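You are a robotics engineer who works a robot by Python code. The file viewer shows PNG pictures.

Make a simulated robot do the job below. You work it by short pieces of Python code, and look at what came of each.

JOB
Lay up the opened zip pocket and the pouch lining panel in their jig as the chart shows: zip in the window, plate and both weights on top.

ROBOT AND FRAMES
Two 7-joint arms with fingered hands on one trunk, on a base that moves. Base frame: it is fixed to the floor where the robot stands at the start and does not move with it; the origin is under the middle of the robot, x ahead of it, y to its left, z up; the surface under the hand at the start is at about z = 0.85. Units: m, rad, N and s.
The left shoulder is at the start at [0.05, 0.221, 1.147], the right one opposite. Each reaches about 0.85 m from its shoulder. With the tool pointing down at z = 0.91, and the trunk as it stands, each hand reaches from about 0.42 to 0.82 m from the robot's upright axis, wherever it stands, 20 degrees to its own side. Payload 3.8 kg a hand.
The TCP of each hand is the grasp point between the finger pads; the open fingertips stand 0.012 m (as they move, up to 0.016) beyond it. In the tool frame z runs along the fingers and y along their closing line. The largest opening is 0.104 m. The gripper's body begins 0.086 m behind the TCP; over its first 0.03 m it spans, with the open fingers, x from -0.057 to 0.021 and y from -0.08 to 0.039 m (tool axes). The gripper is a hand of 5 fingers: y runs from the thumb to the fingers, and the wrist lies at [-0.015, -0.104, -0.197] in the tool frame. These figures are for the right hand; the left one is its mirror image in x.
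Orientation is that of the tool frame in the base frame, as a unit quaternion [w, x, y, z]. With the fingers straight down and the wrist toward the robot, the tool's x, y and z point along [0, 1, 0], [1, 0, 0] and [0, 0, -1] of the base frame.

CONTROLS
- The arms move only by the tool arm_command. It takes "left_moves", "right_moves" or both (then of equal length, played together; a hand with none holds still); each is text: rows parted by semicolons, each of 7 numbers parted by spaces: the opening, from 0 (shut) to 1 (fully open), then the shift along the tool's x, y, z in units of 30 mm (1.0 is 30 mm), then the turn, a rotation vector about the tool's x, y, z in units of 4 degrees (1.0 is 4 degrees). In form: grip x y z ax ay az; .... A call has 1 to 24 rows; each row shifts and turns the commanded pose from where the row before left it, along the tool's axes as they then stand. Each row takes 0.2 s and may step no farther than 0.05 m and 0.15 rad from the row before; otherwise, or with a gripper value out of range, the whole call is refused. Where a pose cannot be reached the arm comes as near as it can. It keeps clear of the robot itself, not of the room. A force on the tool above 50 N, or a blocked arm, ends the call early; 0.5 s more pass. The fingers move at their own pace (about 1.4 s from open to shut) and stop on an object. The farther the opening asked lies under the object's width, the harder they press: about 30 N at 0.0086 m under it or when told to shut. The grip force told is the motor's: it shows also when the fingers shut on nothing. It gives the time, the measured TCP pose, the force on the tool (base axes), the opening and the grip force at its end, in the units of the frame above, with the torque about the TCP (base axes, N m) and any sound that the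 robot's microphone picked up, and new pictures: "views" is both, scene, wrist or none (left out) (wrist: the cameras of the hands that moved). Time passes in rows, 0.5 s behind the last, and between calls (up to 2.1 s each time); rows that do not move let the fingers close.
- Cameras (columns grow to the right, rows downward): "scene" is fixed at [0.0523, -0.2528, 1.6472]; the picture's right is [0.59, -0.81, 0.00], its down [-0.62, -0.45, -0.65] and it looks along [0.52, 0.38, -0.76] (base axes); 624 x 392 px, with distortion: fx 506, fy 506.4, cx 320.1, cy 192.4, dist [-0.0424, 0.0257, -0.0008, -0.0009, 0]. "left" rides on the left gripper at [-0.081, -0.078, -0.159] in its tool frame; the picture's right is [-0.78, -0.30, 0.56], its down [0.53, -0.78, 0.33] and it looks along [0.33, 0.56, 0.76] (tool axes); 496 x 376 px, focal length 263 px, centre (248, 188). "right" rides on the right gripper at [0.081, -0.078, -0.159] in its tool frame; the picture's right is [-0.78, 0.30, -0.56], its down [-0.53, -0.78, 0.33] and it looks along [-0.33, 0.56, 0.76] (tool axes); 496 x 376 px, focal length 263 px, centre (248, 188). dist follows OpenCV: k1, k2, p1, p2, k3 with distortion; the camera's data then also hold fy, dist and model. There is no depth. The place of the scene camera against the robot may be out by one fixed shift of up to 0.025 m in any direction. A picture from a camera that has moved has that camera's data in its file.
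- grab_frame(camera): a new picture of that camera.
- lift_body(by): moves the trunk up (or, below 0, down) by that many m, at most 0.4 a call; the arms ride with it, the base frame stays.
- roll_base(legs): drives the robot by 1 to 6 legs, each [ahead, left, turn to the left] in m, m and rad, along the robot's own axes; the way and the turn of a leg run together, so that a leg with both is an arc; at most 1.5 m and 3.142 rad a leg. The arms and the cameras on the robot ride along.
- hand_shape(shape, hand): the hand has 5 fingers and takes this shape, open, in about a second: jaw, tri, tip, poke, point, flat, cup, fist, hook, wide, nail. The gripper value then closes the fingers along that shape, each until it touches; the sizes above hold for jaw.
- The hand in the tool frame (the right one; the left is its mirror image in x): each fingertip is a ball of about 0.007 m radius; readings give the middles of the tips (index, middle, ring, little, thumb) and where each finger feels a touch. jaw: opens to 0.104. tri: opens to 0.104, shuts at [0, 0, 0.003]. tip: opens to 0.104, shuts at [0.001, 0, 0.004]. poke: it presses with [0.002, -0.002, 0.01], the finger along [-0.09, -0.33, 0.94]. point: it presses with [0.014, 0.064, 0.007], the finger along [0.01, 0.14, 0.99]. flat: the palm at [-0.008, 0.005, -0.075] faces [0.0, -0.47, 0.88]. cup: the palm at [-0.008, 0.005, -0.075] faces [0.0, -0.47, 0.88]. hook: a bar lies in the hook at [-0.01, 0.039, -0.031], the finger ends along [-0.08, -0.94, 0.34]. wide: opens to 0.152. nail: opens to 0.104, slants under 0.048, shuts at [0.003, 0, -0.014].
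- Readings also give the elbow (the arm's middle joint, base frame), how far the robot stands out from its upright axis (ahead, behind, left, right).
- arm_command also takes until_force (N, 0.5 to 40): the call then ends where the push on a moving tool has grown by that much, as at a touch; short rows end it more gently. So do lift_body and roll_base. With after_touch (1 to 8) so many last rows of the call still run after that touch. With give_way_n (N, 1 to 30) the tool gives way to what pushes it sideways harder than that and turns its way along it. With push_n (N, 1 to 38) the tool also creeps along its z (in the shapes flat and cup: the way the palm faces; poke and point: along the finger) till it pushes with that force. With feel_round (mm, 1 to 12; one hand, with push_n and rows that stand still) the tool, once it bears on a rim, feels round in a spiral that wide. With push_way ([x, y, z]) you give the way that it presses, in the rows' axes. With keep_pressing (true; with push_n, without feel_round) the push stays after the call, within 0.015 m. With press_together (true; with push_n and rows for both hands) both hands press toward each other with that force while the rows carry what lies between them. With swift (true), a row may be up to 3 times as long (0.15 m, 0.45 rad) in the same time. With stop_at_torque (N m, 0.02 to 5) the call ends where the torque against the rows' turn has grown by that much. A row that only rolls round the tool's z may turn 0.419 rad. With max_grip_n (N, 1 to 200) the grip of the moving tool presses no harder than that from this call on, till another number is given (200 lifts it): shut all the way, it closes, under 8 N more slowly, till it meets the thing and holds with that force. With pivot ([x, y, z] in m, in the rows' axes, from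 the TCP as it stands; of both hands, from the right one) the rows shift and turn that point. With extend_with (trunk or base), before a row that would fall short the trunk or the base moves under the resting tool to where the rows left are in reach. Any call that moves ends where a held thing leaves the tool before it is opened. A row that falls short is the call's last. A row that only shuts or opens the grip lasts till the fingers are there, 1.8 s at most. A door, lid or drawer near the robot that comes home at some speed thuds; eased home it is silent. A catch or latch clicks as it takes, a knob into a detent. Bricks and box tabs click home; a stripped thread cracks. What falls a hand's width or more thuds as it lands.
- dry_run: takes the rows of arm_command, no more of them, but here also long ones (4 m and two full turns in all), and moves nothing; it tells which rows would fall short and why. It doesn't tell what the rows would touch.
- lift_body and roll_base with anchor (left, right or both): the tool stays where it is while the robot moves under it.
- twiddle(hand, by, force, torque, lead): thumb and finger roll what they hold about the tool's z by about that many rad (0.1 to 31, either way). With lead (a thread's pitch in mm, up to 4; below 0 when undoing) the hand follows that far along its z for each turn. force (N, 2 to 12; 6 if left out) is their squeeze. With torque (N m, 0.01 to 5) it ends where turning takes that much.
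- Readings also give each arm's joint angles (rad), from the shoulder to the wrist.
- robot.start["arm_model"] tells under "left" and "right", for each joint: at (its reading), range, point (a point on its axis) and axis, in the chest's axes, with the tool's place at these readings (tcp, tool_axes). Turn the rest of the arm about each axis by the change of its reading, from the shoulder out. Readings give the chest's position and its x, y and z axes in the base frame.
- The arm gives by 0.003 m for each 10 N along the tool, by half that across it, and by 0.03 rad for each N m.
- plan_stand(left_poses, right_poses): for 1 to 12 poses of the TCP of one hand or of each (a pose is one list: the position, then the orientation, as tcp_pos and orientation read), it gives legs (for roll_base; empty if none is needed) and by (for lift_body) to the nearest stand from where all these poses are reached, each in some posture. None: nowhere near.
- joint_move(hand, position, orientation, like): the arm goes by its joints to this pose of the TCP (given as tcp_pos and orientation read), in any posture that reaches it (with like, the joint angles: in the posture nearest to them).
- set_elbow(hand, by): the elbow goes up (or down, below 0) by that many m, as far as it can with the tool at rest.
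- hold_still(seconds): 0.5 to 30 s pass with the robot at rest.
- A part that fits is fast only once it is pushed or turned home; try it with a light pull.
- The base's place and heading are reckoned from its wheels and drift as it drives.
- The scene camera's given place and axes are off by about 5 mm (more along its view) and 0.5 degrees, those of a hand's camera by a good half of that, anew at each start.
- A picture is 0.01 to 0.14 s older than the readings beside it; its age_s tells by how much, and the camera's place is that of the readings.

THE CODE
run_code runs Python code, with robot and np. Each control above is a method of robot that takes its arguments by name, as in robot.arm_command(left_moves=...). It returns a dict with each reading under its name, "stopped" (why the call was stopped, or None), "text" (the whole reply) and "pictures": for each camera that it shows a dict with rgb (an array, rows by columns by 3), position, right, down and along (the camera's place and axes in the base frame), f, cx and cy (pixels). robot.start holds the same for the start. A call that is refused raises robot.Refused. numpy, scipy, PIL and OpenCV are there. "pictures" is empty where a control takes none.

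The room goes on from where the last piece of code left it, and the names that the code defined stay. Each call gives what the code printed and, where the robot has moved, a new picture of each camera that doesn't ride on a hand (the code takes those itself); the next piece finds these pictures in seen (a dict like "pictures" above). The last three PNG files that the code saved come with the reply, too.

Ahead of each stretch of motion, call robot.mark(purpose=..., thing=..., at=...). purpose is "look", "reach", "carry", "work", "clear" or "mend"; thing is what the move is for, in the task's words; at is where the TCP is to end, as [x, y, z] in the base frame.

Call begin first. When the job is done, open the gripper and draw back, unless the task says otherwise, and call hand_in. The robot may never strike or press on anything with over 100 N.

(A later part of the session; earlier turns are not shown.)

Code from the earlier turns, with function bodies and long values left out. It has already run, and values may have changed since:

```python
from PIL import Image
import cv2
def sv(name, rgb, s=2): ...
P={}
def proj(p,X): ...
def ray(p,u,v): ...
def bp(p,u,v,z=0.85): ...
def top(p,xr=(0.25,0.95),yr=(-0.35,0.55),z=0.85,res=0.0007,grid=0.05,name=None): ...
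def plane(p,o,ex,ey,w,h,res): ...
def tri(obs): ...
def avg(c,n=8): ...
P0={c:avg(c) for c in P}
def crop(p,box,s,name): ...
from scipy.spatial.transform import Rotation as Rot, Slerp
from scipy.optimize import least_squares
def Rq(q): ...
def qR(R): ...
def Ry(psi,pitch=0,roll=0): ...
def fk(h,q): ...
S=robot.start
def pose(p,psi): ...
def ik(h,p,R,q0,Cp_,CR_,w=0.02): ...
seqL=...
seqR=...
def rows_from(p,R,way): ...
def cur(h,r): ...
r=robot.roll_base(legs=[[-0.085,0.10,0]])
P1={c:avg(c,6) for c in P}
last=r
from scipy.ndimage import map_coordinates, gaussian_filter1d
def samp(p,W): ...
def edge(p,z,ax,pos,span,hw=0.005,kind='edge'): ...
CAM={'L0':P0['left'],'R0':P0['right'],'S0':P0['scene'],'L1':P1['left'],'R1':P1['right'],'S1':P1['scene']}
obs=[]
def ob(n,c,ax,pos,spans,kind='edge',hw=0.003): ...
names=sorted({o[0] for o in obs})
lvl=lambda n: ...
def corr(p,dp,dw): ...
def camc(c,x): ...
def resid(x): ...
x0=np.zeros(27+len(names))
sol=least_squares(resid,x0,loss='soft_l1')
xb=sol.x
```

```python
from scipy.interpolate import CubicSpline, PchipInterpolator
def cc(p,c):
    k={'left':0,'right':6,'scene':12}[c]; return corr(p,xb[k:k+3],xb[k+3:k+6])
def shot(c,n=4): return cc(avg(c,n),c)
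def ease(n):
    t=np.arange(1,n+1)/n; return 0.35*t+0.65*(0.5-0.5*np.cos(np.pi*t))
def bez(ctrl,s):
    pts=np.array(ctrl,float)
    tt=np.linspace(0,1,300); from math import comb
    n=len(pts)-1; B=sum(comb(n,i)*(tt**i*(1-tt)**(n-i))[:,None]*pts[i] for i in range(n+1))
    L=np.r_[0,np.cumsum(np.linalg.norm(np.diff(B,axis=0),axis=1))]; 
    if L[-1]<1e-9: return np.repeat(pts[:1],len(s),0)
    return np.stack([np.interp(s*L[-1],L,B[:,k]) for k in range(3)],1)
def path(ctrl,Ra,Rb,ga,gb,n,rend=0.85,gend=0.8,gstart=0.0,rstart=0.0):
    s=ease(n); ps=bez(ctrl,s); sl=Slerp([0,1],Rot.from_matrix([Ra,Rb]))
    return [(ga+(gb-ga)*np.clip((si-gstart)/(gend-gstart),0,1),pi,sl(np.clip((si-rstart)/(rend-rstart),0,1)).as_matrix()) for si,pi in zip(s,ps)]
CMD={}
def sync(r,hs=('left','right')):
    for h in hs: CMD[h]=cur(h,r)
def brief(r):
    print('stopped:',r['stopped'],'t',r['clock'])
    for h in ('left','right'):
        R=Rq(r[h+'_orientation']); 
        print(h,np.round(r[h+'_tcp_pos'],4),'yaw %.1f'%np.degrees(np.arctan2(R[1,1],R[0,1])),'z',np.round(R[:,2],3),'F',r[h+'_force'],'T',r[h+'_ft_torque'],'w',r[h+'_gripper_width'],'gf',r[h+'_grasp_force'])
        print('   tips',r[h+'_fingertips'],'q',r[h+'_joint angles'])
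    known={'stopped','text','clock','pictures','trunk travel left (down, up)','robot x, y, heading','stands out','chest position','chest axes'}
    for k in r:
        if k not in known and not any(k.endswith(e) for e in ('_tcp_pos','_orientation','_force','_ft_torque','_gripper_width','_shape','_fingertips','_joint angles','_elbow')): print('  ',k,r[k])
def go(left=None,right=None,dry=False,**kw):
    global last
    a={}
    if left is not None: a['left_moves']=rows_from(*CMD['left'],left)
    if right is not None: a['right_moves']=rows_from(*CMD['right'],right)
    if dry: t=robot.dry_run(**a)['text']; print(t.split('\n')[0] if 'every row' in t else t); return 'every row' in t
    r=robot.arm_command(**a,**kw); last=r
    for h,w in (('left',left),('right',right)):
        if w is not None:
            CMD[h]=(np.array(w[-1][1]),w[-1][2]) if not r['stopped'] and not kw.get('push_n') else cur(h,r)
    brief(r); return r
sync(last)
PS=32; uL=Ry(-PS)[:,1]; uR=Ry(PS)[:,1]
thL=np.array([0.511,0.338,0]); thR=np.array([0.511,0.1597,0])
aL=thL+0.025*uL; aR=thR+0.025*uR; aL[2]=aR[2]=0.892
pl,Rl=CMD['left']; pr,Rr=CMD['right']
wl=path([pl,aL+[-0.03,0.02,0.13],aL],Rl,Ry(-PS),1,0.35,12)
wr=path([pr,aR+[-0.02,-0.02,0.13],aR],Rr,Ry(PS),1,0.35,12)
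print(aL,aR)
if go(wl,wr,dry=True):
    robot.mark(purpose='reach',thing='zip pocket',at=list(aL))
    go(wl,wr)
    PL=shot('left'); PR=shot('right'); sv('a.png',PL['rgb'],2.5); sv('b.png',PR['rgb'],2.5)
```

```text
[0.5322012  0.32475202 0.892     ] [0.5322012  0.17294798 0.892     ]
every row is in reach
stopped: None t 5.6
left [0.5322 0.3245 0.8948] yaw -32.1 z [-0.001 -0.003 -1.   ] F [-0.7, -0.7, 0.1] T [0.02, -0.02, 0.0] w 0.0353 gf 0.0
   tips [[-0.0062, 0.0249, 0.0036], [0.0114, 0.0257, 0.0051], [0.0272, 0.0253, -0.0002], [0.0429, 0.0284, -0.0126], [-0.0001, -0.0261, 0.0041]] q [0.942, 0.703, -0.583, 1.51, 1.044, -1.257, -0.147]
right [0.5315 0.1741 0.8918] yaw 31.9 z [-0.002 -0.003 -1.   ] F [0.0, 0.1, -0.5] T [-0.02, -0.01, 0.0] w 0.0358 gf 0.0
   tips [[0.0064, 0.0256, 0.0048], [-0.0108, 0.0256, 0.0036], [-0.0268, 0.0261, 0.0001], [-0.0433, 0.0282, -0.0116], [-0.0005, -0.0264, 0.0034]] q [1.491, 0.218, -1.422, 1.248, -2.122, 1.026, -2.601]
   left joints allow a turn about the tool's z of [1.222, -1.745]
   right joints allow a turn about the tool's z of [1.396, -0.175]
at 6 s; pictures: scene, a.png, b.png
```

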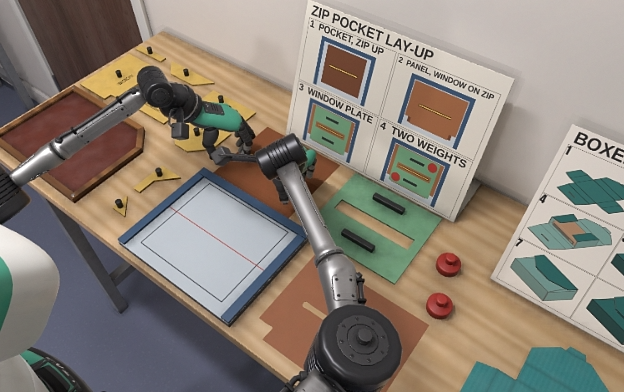

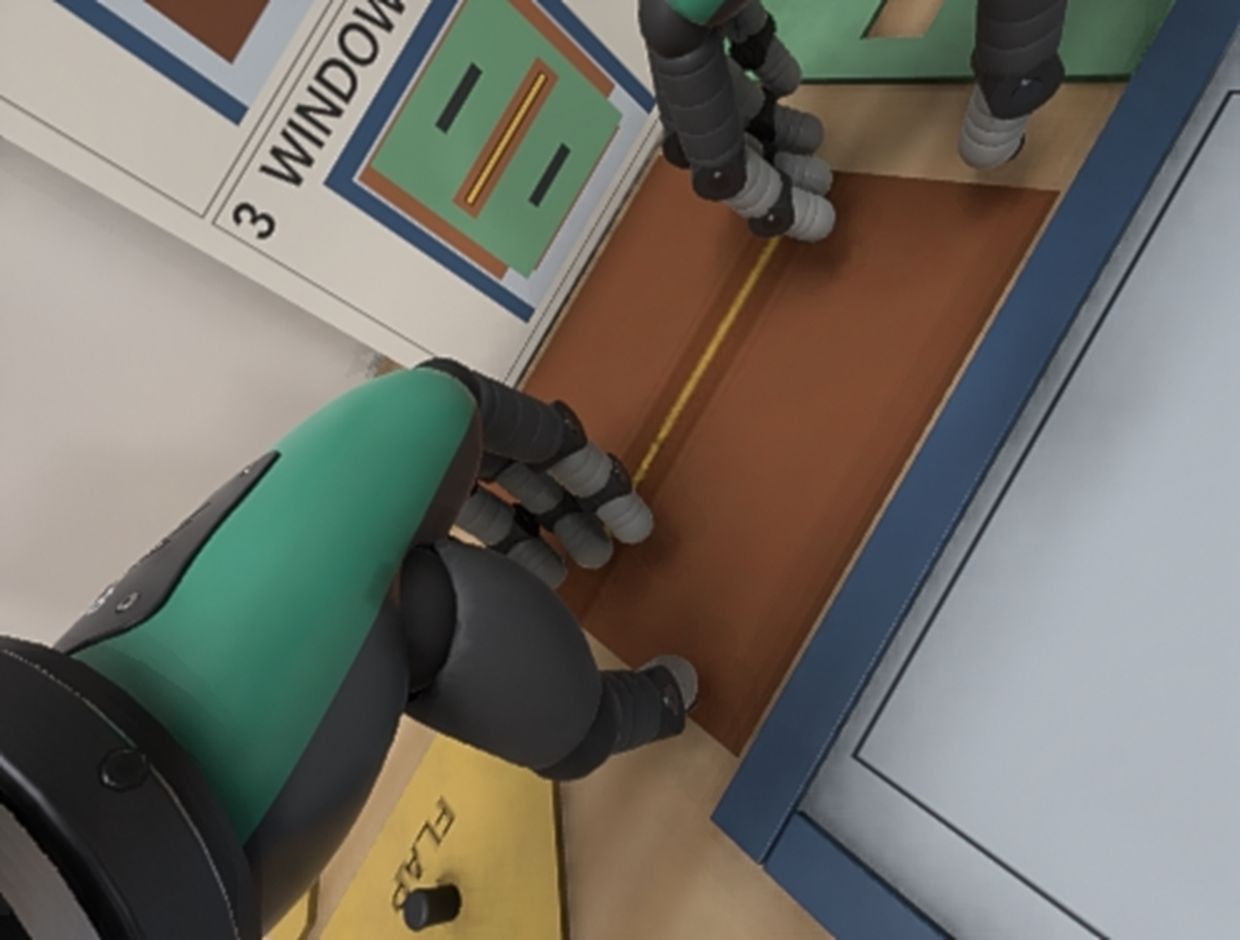

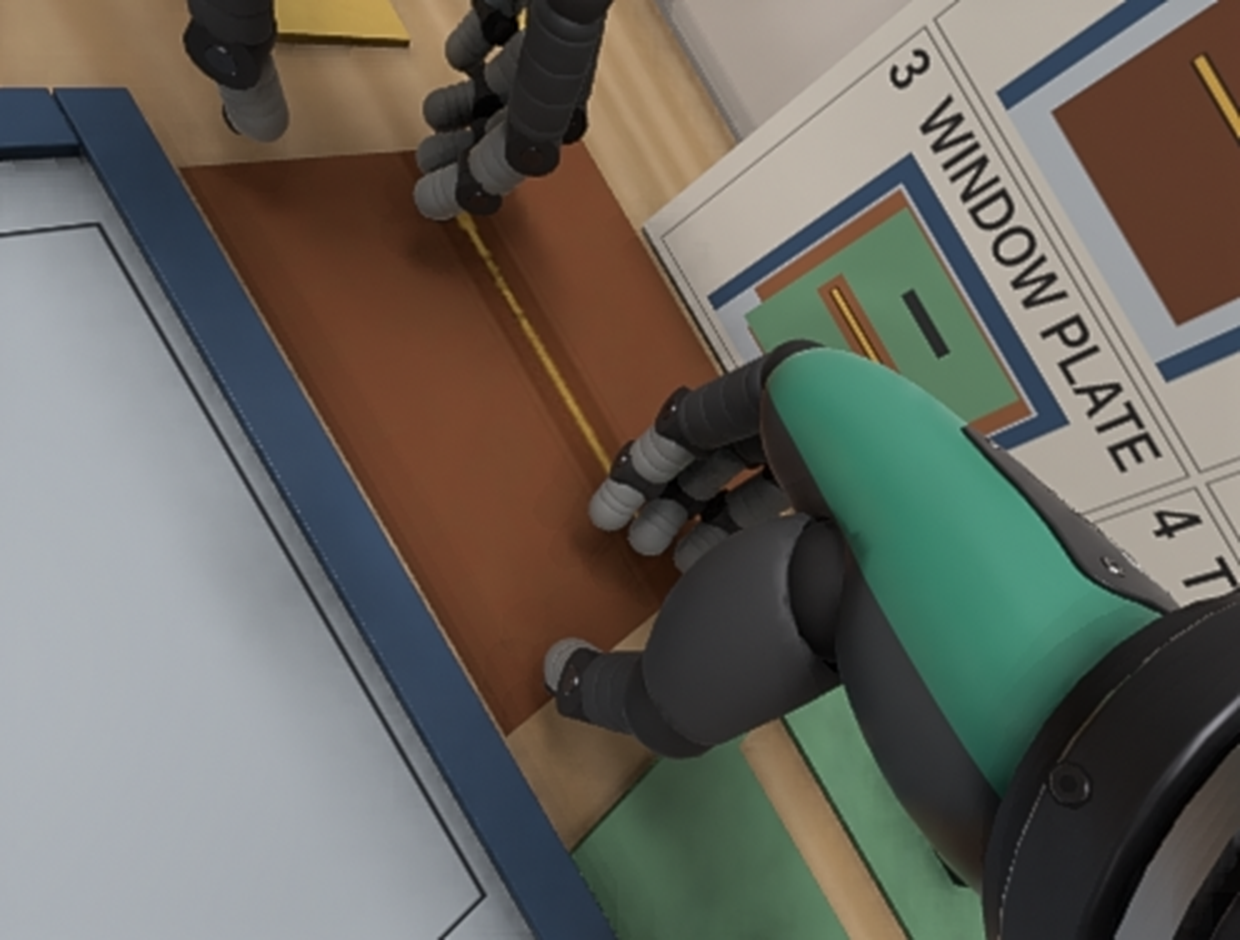

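```python
def tips(h,r):
    p,R=cur(h,r); return p+np.array(r[h+'_fingertips'])@R.T
def topm(p,xr,yr,z,res,name,marks=(),grid=0.02):
    im=top(p,xr,yr,z,res,grid)
    for m in marks: cv2.circle(im,(int((yr[1]-m[1])/res),int((xr[1]-m[0])/res)),int(0.007/res),(255,0,255),1)
    if name: Image.fromarray(im).save(name)
    return im
mk=list(tips('left',last))+list(tips('right',last))
topm(PL,(0.44,0.70),(0.1,0.40),0.851,0.0003,'a.png',mk); topm(PR,(0.44,0.70),(0.1,0.40),0.851,0.0003,'b.png',mk);
```

```text
at 6 s; pictures: a.png, b.png
```

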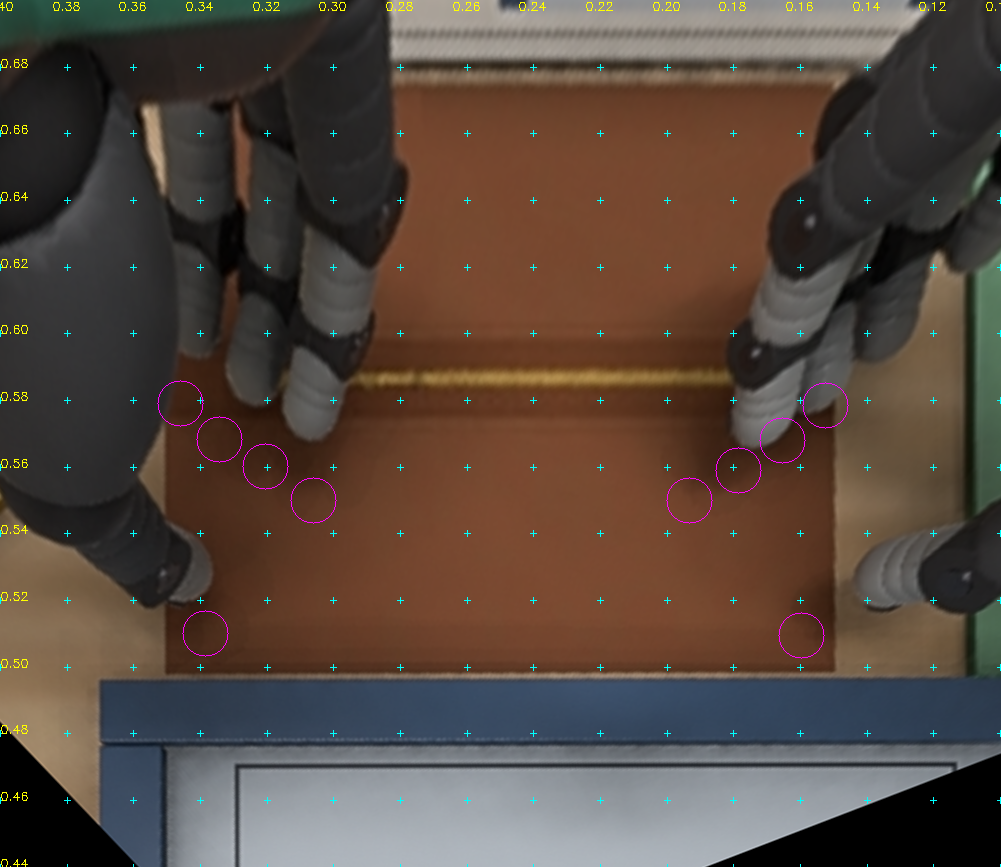

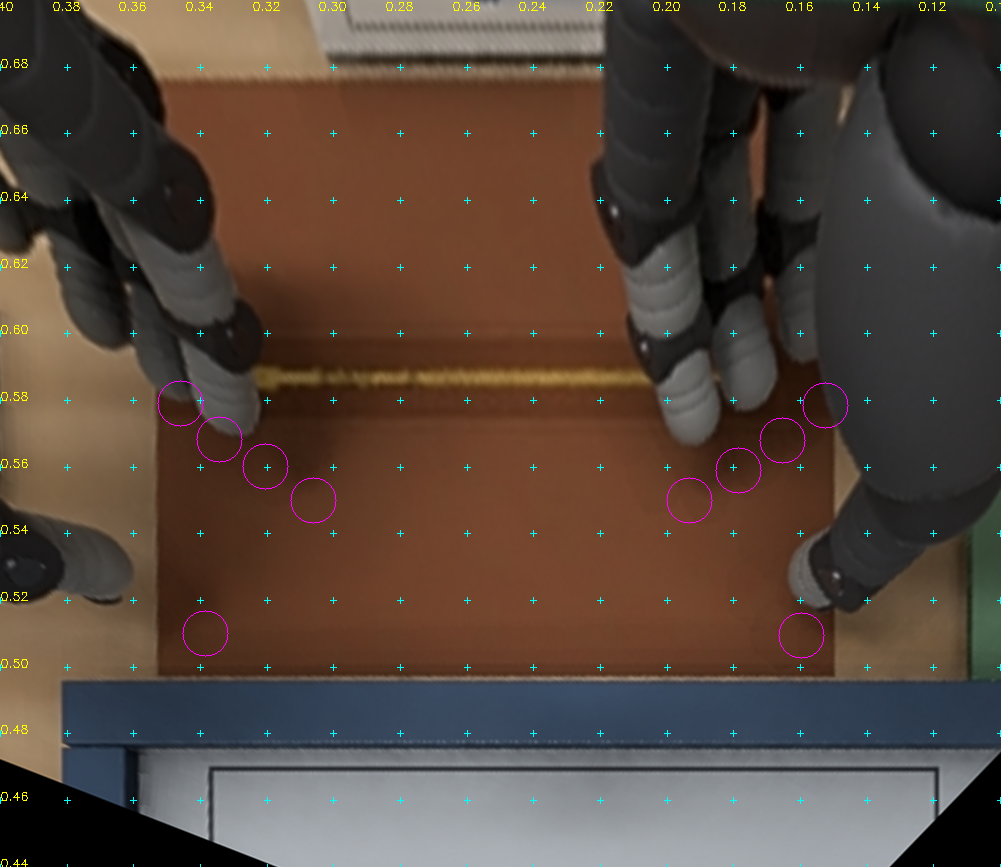

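```python
def line(h,p1,n,g,R1=None,g0=None):
    p0,Ra=CMD[h]; R1=Ra if R1 is None else R1; sl=Slerp([0,1],Rot.from_matrix([Ra,R1])); g0=g if g0 is None else g0
    return [(g0+(g-g0)*k/n,p0+(np.array(p1)-p0)*k/n,sl(k/n).as_matrix()) for k in range(1,n+1)]
def way(h,pts,g):
    return [(g,np.array(p,float),CMD[h][1]) for p in pts]
bL=aL+[0.003,0,0]; bR=aR+[0.003,0,0]
zs=[0.880,0.872,0.867,0.864,0.861,0.858]
robot.mark(purpose='reach',thing='zip pocket',at=[bL[0],bL[1],0.863])
r=go(way('left',[[bL[0],bL[1],z] for z in zs],0.35),way('right',[[bR[0],bR[1],z] for z in zs],0.35),until_force=2.5)
print(r['text'])
```

```text
stopped: stopped in row 6 (right hand): the force on the tool changed by as much as was asked; the commanded pose now lies on the row's line, as far along as the tool got t 7.9
left [0.5358 0.3237 0.8626] yaw -32.1 z [-0.001 -0.003 -1.   ] F [-0.5, 0.1, 1.3] T [0.02, 0.04, -0.02] w 0.0362 gf 0.0
   tips [[-0.0062, 0.0249, 0.0036], [0.0114, 0.0257, 0.0051], [0.0272, 0.0253, -0.0002], [0.0429, 0.0284, -0.0126], [-0.0001, -0.0261, 0.0041]] q [0.906, 0.681, -0.597, 1.463, 1.025, -1.194, -0.178]
right [0.5348 0.1731 0.8615] yaw 31.9 z [-0.002 -0.003 -1.   ] F [0.2, 0.4, 0.4] T [0.01, -0.01, 0.02] w 0.0358 gf 0.0
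   tips [[0.0064, 0.0256, 0.0048], [-0.0109, 0.0252, 0.0041], [-0.0268, 0.0261, 0.0001], [-0.0433, 0.0282, -0.0116], [-0.0005, -0.0264, 0.0034]] q [1.452, 0.202, -1.447, 1.204, -2.143, 0.972, -2.608]
   left joints allow a turn about the tool's z of [1.222, -2.618]
   right joints allow a turn about the tool's z of [1.396, -0.175]
   stopped in row 6 (right hand) the force on the tool changed by as much as was asked; the commanded pose now lies on the row's line, as far along as the tool got
clock: 7.9
left_tcp_pos: [0.5358, 0.3237, 0.8626]
left_orientation: [0.001, 0.875, 0.484, -0.001]
left_force: [-0.5, 0.1, 1.3]
left_ft_torque: [0.02, 0.04, -0.02]
left_gripper_width: 0.0362
left_grasp_force: 0.0
left_shape: jaw
left_fingertips: [[-0.0062, 0.0249, 0.0036], [0.0114, 0.0257, 0.0051], [0.0272, 0.0253, -0.0002], [0.0429, 0.0284, -0.0126], [-0.0001, -0.0261, 0.0041]]
left_joint angles: [0.906, 0.681, -0.597, 1.463, 1.025, -1.194, -0.178]
left_elbow: [0.1498, 0.4909, 0.9922]
right_tcp_pos: [0.5348, 0.1731, 0.8615]
right_orientation: [0.0, 0.485, 0.874, -0.002]
right_force: [0.2, 0.4, 0.4]
right_ft_torque: [0.01, -0.01, 0.02]
right_gripper_width: 0.0358
right_grasp_force: 0.0
right_shape: jaw
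right_fingertips: [[0.0064, 0.0256, 0.0048], [-0.0109, 0.0252, 0.0041], [-0.0268, 0.0261, 0.0001], [-0.0433, 0.0282, -0.0116], [-0.0005, -0.0264, 0.0034]]
right_joint angles: [1.452, 0.202, -1.447, 1.204, -2.143, 0.972, -2.608]
right_elbow: [0.2513, -0.1531, 1.078]
left joints allow a turn about the tool's z of: [1.222, -2.618]
right joints allow a turn about the tool's z of: [1.396, -0.175]
trunk travel left (down, up): [-0.226, 0.231]
robot x, y, heading: [-0.0855, 0.1002, 0.002]
stands out: [0.687, 0.383, 0.47, 0.351]
chest position: [-0.0731, 0.1, 1.1517]
chest axes: [[0.9901, 0.0001, -0.14], [-0.0001, 1.0, 0.0], [0.14, 0.0, 0.9901]]
stopped in row 6 (right hand): the force on the tool changed by as much as was asked; the commanded pose now lies on the row's line, as far along as the tool got
at 8 s; pictures: scene
```

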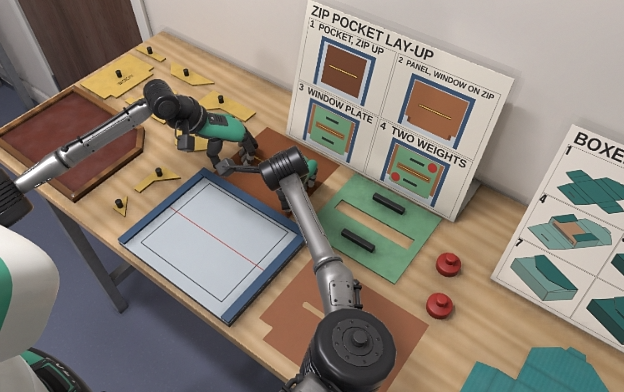

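```python
def pinch_rows(h,g0,shift,nst=4,ncl=6,nend=3):
    p,R=CMD[h]; u=R[:,1]
    w=[(g0,p,R)]*nst
    w+=[(g0*(1-k/ncl),p+u*shift*k/ncl,R) for k in range(1,ncl+1)]
    w+=[(0,p+u*shift,R)]*nend
    return w
robot.mark(purpose='work',thing='zip pocket',at=list(CMD['left'][0]+uL*0.017))
r=go(pinch_rows('left',0.35,0.017),pinch_rows('right',0.35,0.017),push_n=4)
PL=shot('left'); PR=shot('right'); sv('a.png',PL['rgb'],2.5); sv('b.png',PR['rgb'],2.5)
```

```text
stopped: None t 11.0
left [0.5493 0.3159 0.8631] yaw -32.1 z [ 0.  0. -1.] F [0.6, 1.4, 4.5] T [-0.05, -0.01, 0.0] w 0.0 gf 30.4
   tips [[-0.0069, 0.0041, 0.0054], [0.0112, -0.0012, 0.0029], [0.0273, -0.0009, -0.0009], [0.0431, 0.0012, -0.0127], [0.0014, -0.001, 0.0026]] q [0.948, 0.634, -0.614, 1.398, 1.007, -1.19, -0.192]
right [0.5487 0.1834 0.8629] yaw 31.9 z [-0.002 -0.003 -1.   ] F [0.3, 0.3, 2.8] T [0.02, -0.02, 0.01] w 0.0002 gf 30.3
   tips [[0.0079, 0.0011, 0.0038], [-0.0115, 0.0028, 0.0038], [-0.0267, -0.0004, 0.001], [-0.0434, 0.0018, -0.0119], [-0.0011, 0.0035, 0.0009]] q [1.459, 0.136, -1.442, 1.089, -2.117, 0.949, -2.662]
   left_mean force [-0.84, 0.62, 4.88]
   right_mean force [-0.56, -0.97, 4.31]
   left joints allow a turn about the tool's z of [1.047, -2.443]
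   right joints allow a turn about the tool's z of [1.222, -0.175]
at 11 s; pictures: scene, a.png, b.png
```

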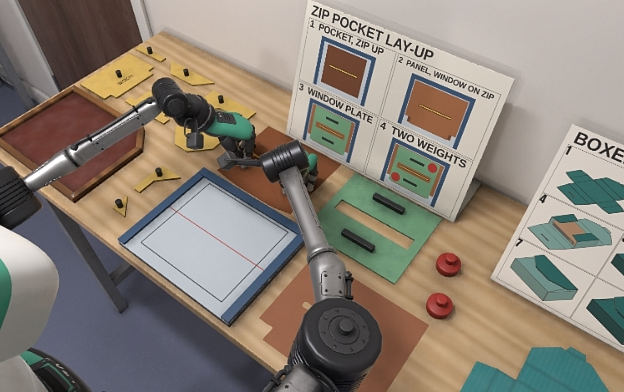

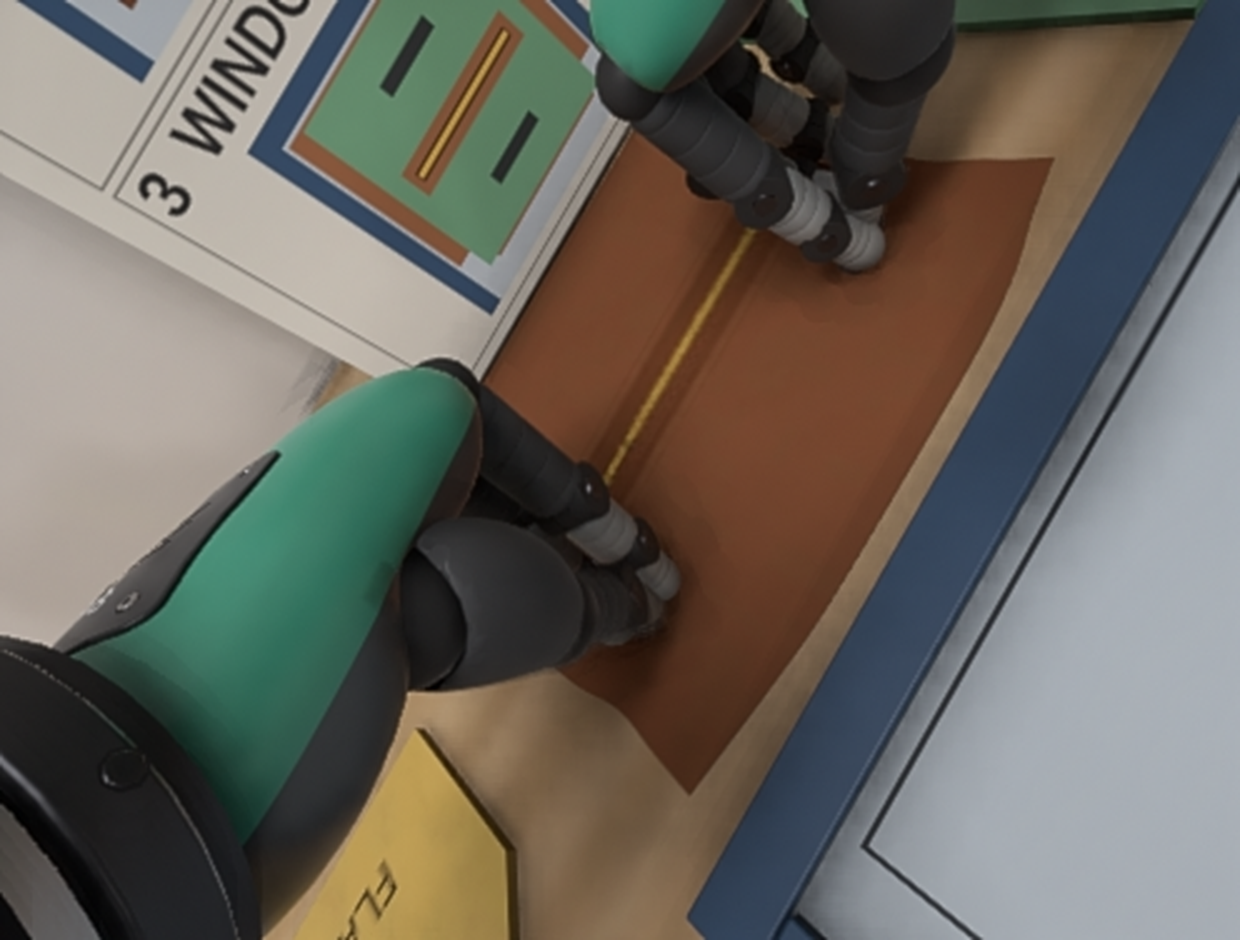

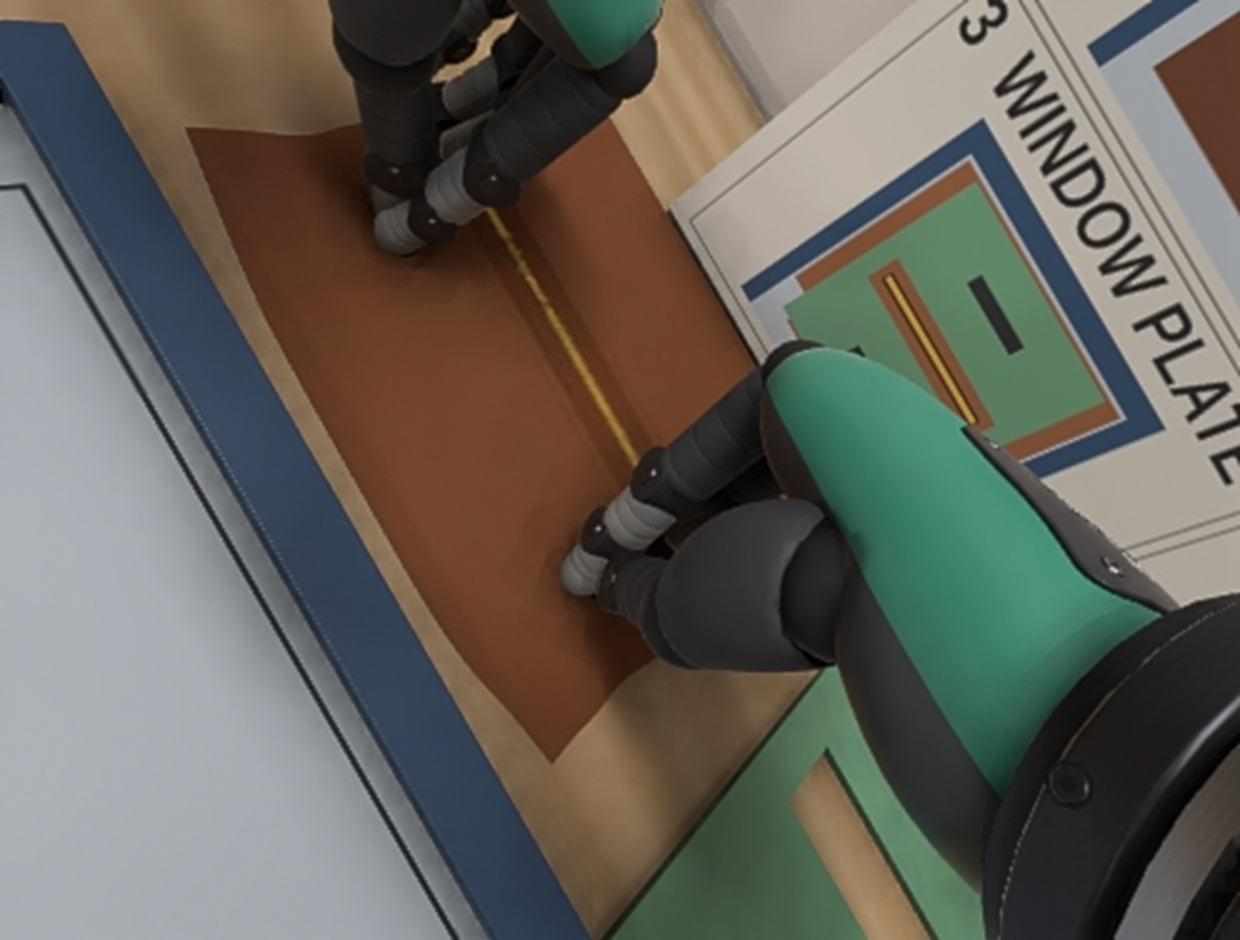

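```python
mk=list(tips('left',last))+list(tips('right',last))
topm(PL,(0.44,0.70),(0.1,0.40),0.851,0.0003,'a.png',mk); topm(PR,(0.44,0.70),(0.1,0.40),0.851,0.0003,'b.png',mk);
print(tri([(PL,690/2.5,795/2.5),(PR,187/2.5,128/2.5)]))
print(tri([(PL,1053/2.5,158/2.5),(PR,554/2.5,763/2.5)]))
im=np.hstack([PL['rgb'][190:330,190:330],PR['rgb'][180:320,170:310]]); im=np.clip((im/255.)**0.6*255,0,255); sv('c.png',im,5)
```

```text
(array([0.50665856, 0.34399078, 0.85921817]), [array([-0.7, -0.5]), array([-0.8,  0.2])])
(array([0.51003391, 0.15232132, 0.85133447]), [array([-0.7, -0.3]), array([-0.6,  0.4])])
at 11 s; pictures: a.png, b.png, c.png
```

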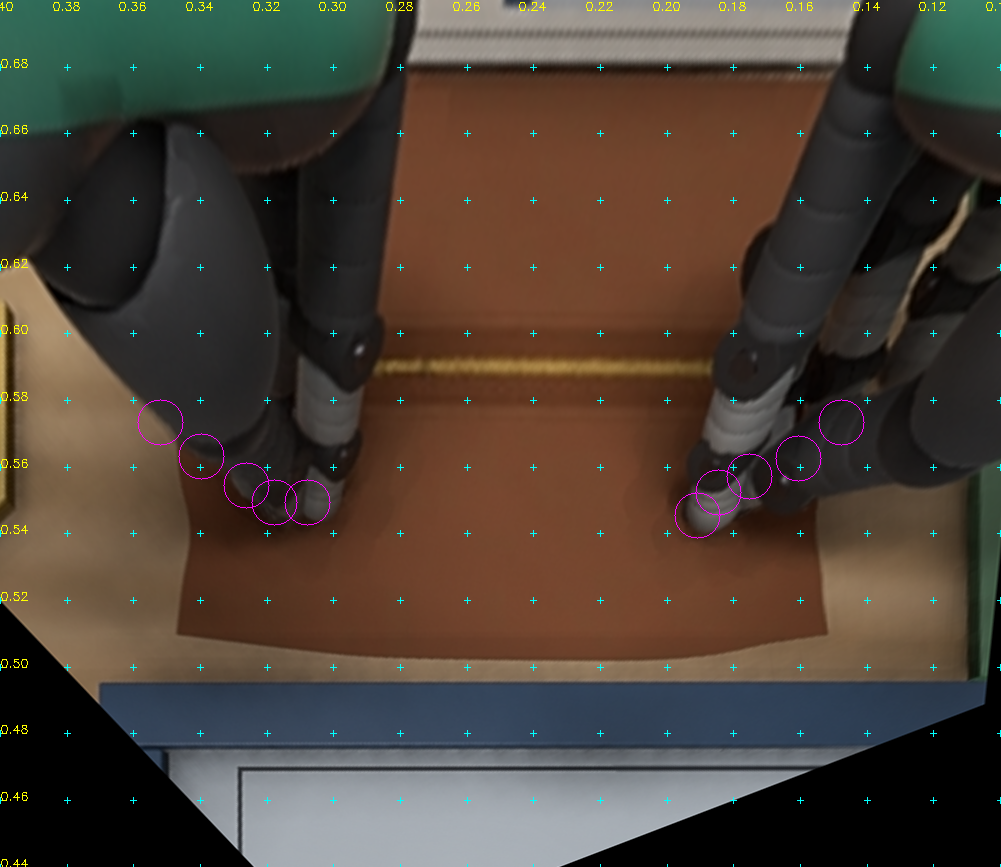

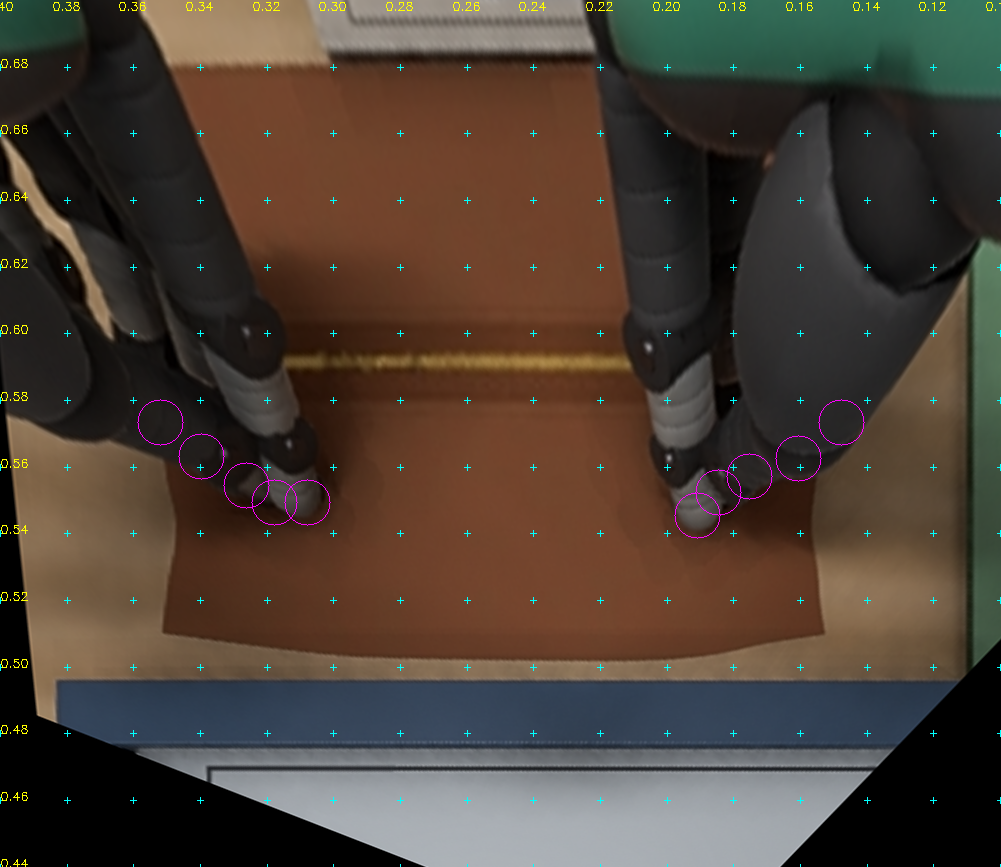

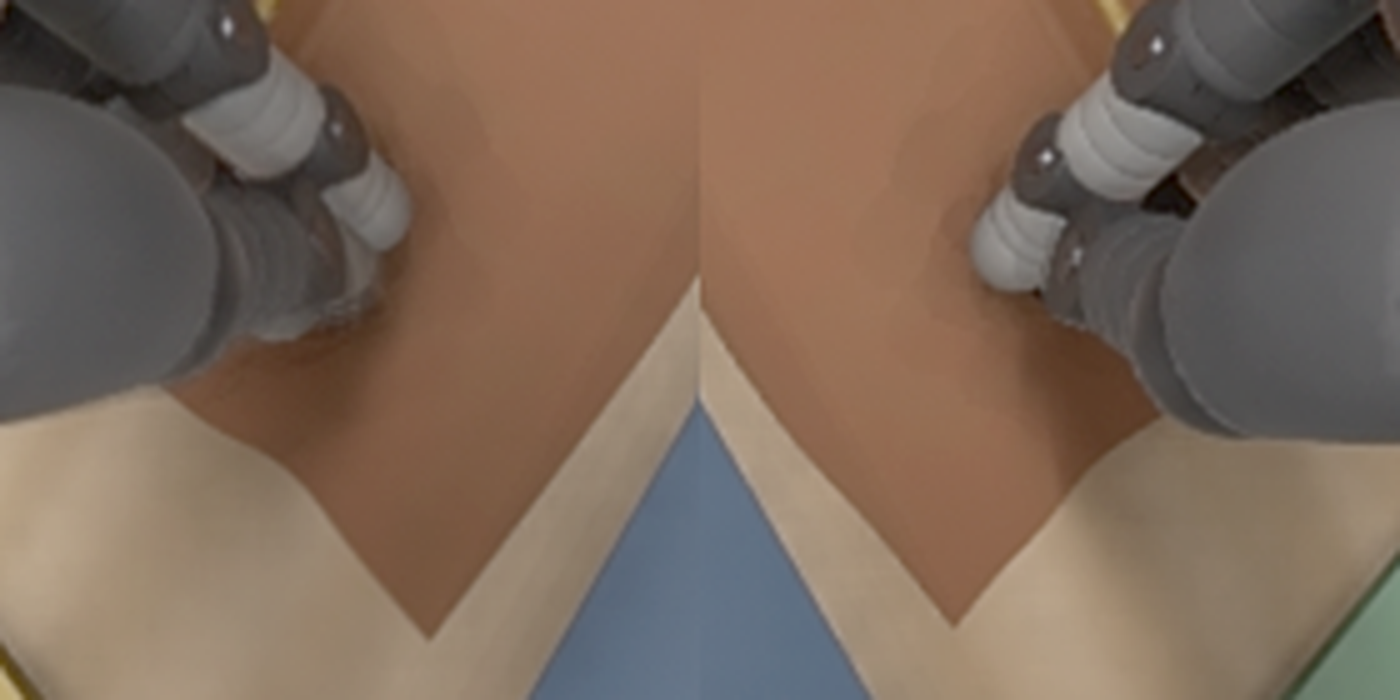

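```python
pL=CMD['left'][0].copy(); pR=CMD['right'][0].copy()
CMD['left']=(pL,CMD['left'][1]); 
tL=np.array([pL[0]-0.004,pL[1]+0.004,0.905]); tR=np.array([pR[0]-0.004,pR[1]-0.004,0.905])
robot.mark(purpose='carry',thing='zip pocket',at=list(tL))
r=go(line('left',tL,5,0),line('right',tR,5,0))
def look(n=2,s=2.5):
    global PL,PR,PSc
    PL=shot('left',n); PR=shot('right',n); PSc=shot('scene',n); sv('a.png',PL['rgb'],s); sv('b.png',PR['rgb'],s); crop(PSc,(110,100,400,340),4,'c.png')
look()
```

```text
stopped: None t 12.9
left [0.5459 0.3197 0.901 ] yaw -32.1 z [-0.001 -0.003 -1.   ] F [-0.3, 0.6, -0.7] T [-0.01, -0.02, -0.04] w 0.0 gf 30.3
   tips [[-0.0063, 0.0066, 0.0051], [0.0099, 0.0009, 0.0035], [0.0269, 0.0041, 0.0001], [0.0424, 0.0054, -0.0121], [0.0015, 0.002, 0.0009]] q [0.991, 0.658, -0.59, 1.445, 1.031, -1.272, -0.166]
right [0.5443 0.1792 0.9021] yaw 31.9 z [-0.002 -0.003 -1.   ] F [-0.2, -0.1, 0.1] T [0.0, -0.03, 0.01] w 0.0002 gf 30.8
   tips [[0.0086, 0.0001, 0.0026], [-0.0118, 0.0042, 0.0048], [-0.0268, 0.0045, 0.0013], [-0.0431, 0.0054, -0.0118], [-0.0019, 0.0044, -0.0003]] q [1.518, 0.175, -1.417, 1.166, -2.084, 1.023, -2.648]
   left joints allow a turn about the tool's z of [1.047, -2.618]
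   right joints allow a turn about the tool's z of [1.396, -0.175]
at 13 s; pictures: scene, a.png, b.png, c.png
```

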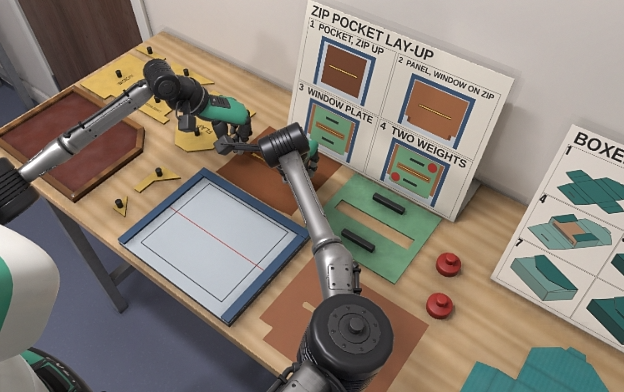

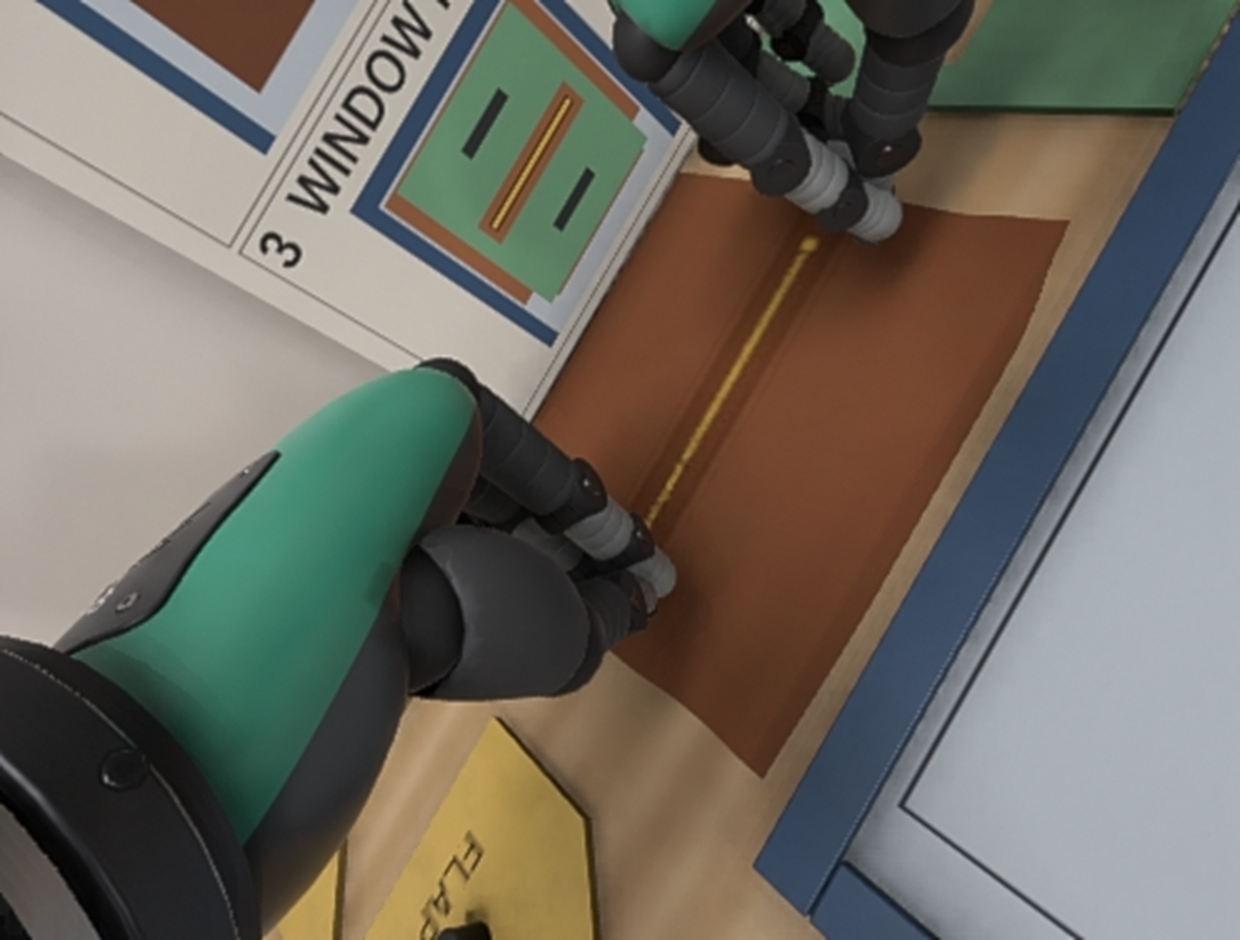

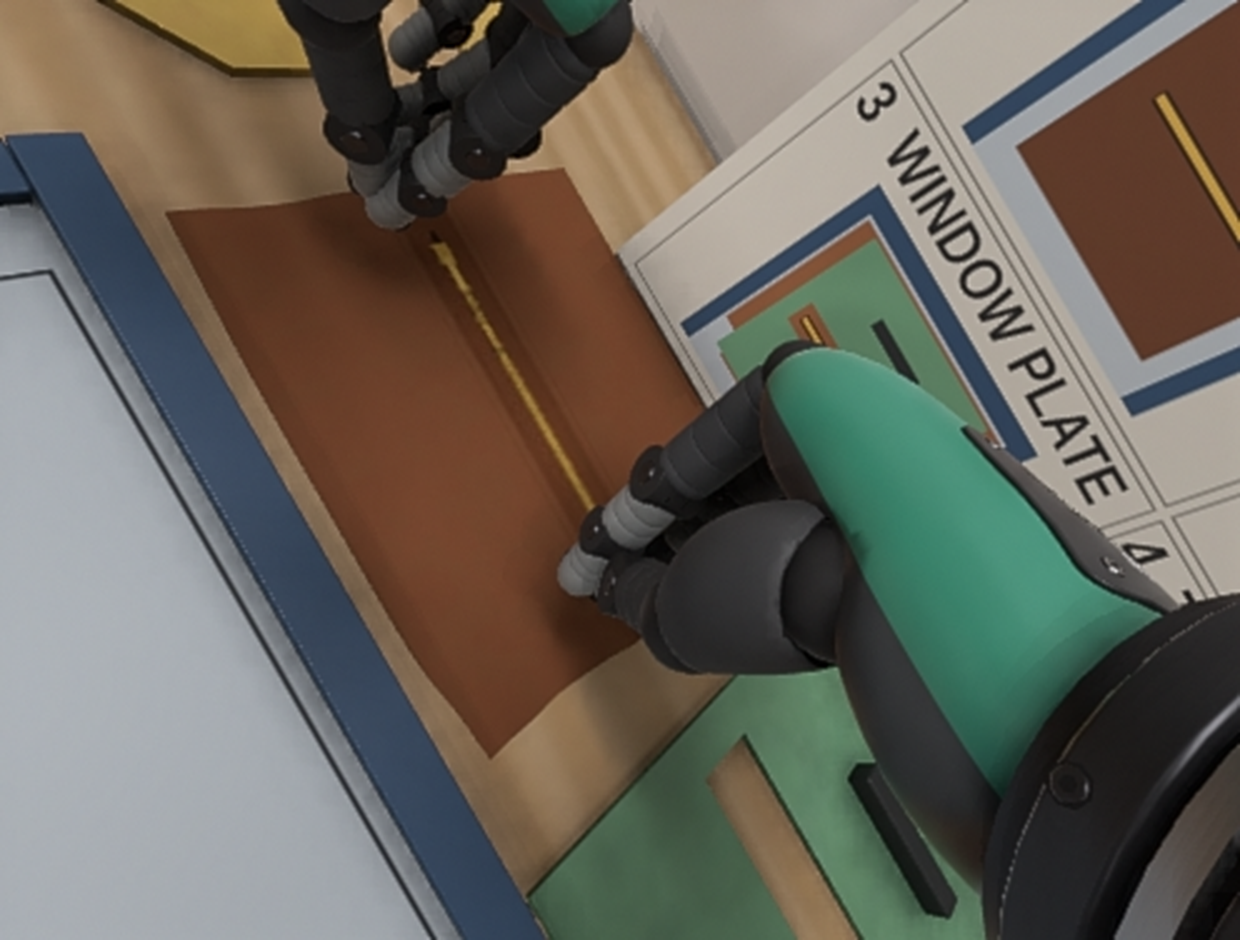

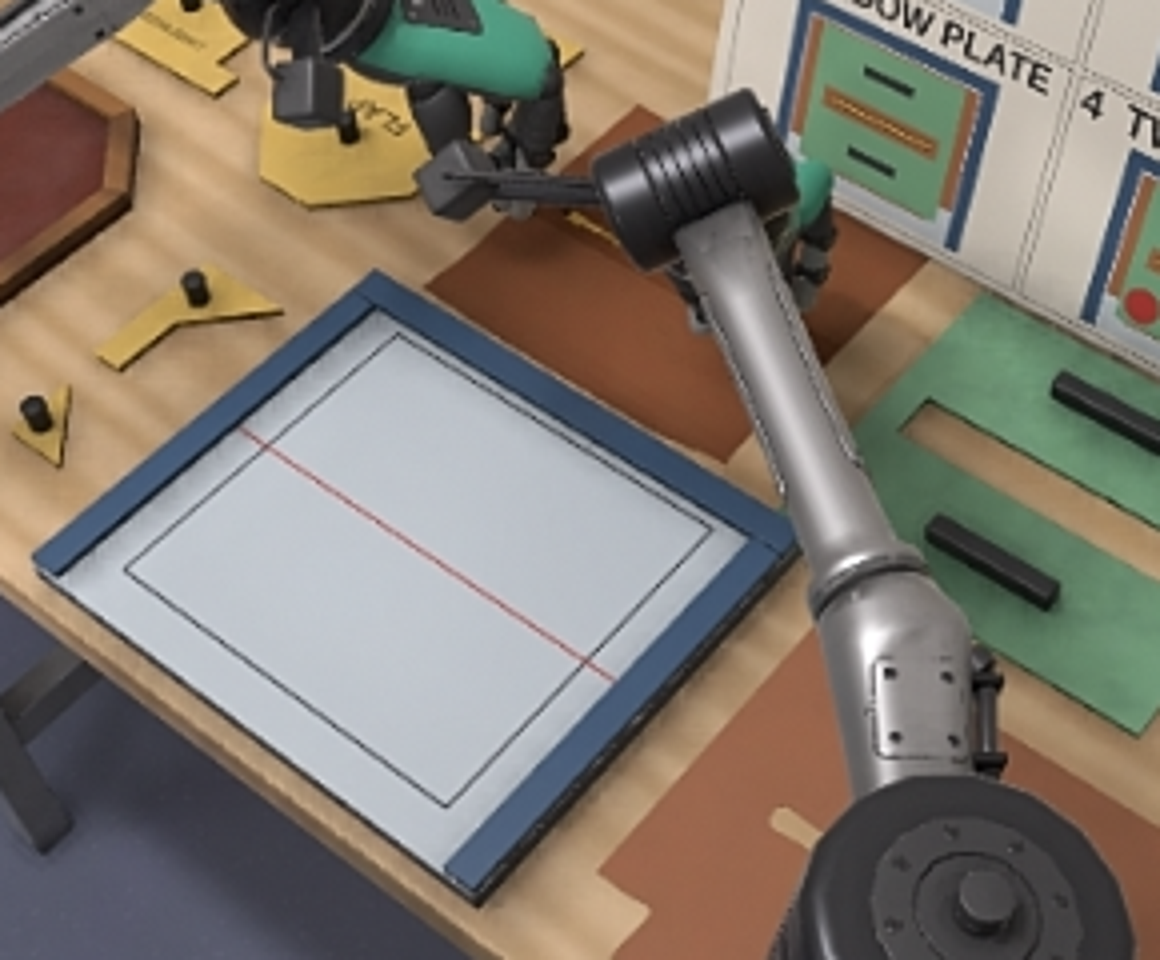

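```python
a=topm(PL,(0.48,0.70),(0.12,0.38),0.851,0.00025,'a.png'); b=topm(PR,(0.48,0.70),(0.12,0.38),0.851,0.00025,'b.png'); c=topm(PSc,(0.48,0.70),(0.12,0.38),0.851,0.00025,'c.png')
print(tri([(PL,765/2.5,778/2.5),(PR,166/2.5,213/2.5),(PSc,110+425/4,100+288/4)]))
print(tri([(PL,1069/2.5,221/2.5),(PR,491/2.5,758/2.5),(PSc,110+728/4,100+462/4)]))
```

```text
(array([0.5052271 , 0.3478564 , 0.84885393]), [array([-0.8, -1.7]), array([1. , 1.1]), array([-1. ,  0.1])])
(array([0.50926026, 0.14594064, 0.84767984]), [array([-0.8, -1.3]), array([ 0.8, -1.1]), array([-0.7,  0.8])])
at 13 s; pictures: a.png, b.png, c.png
```

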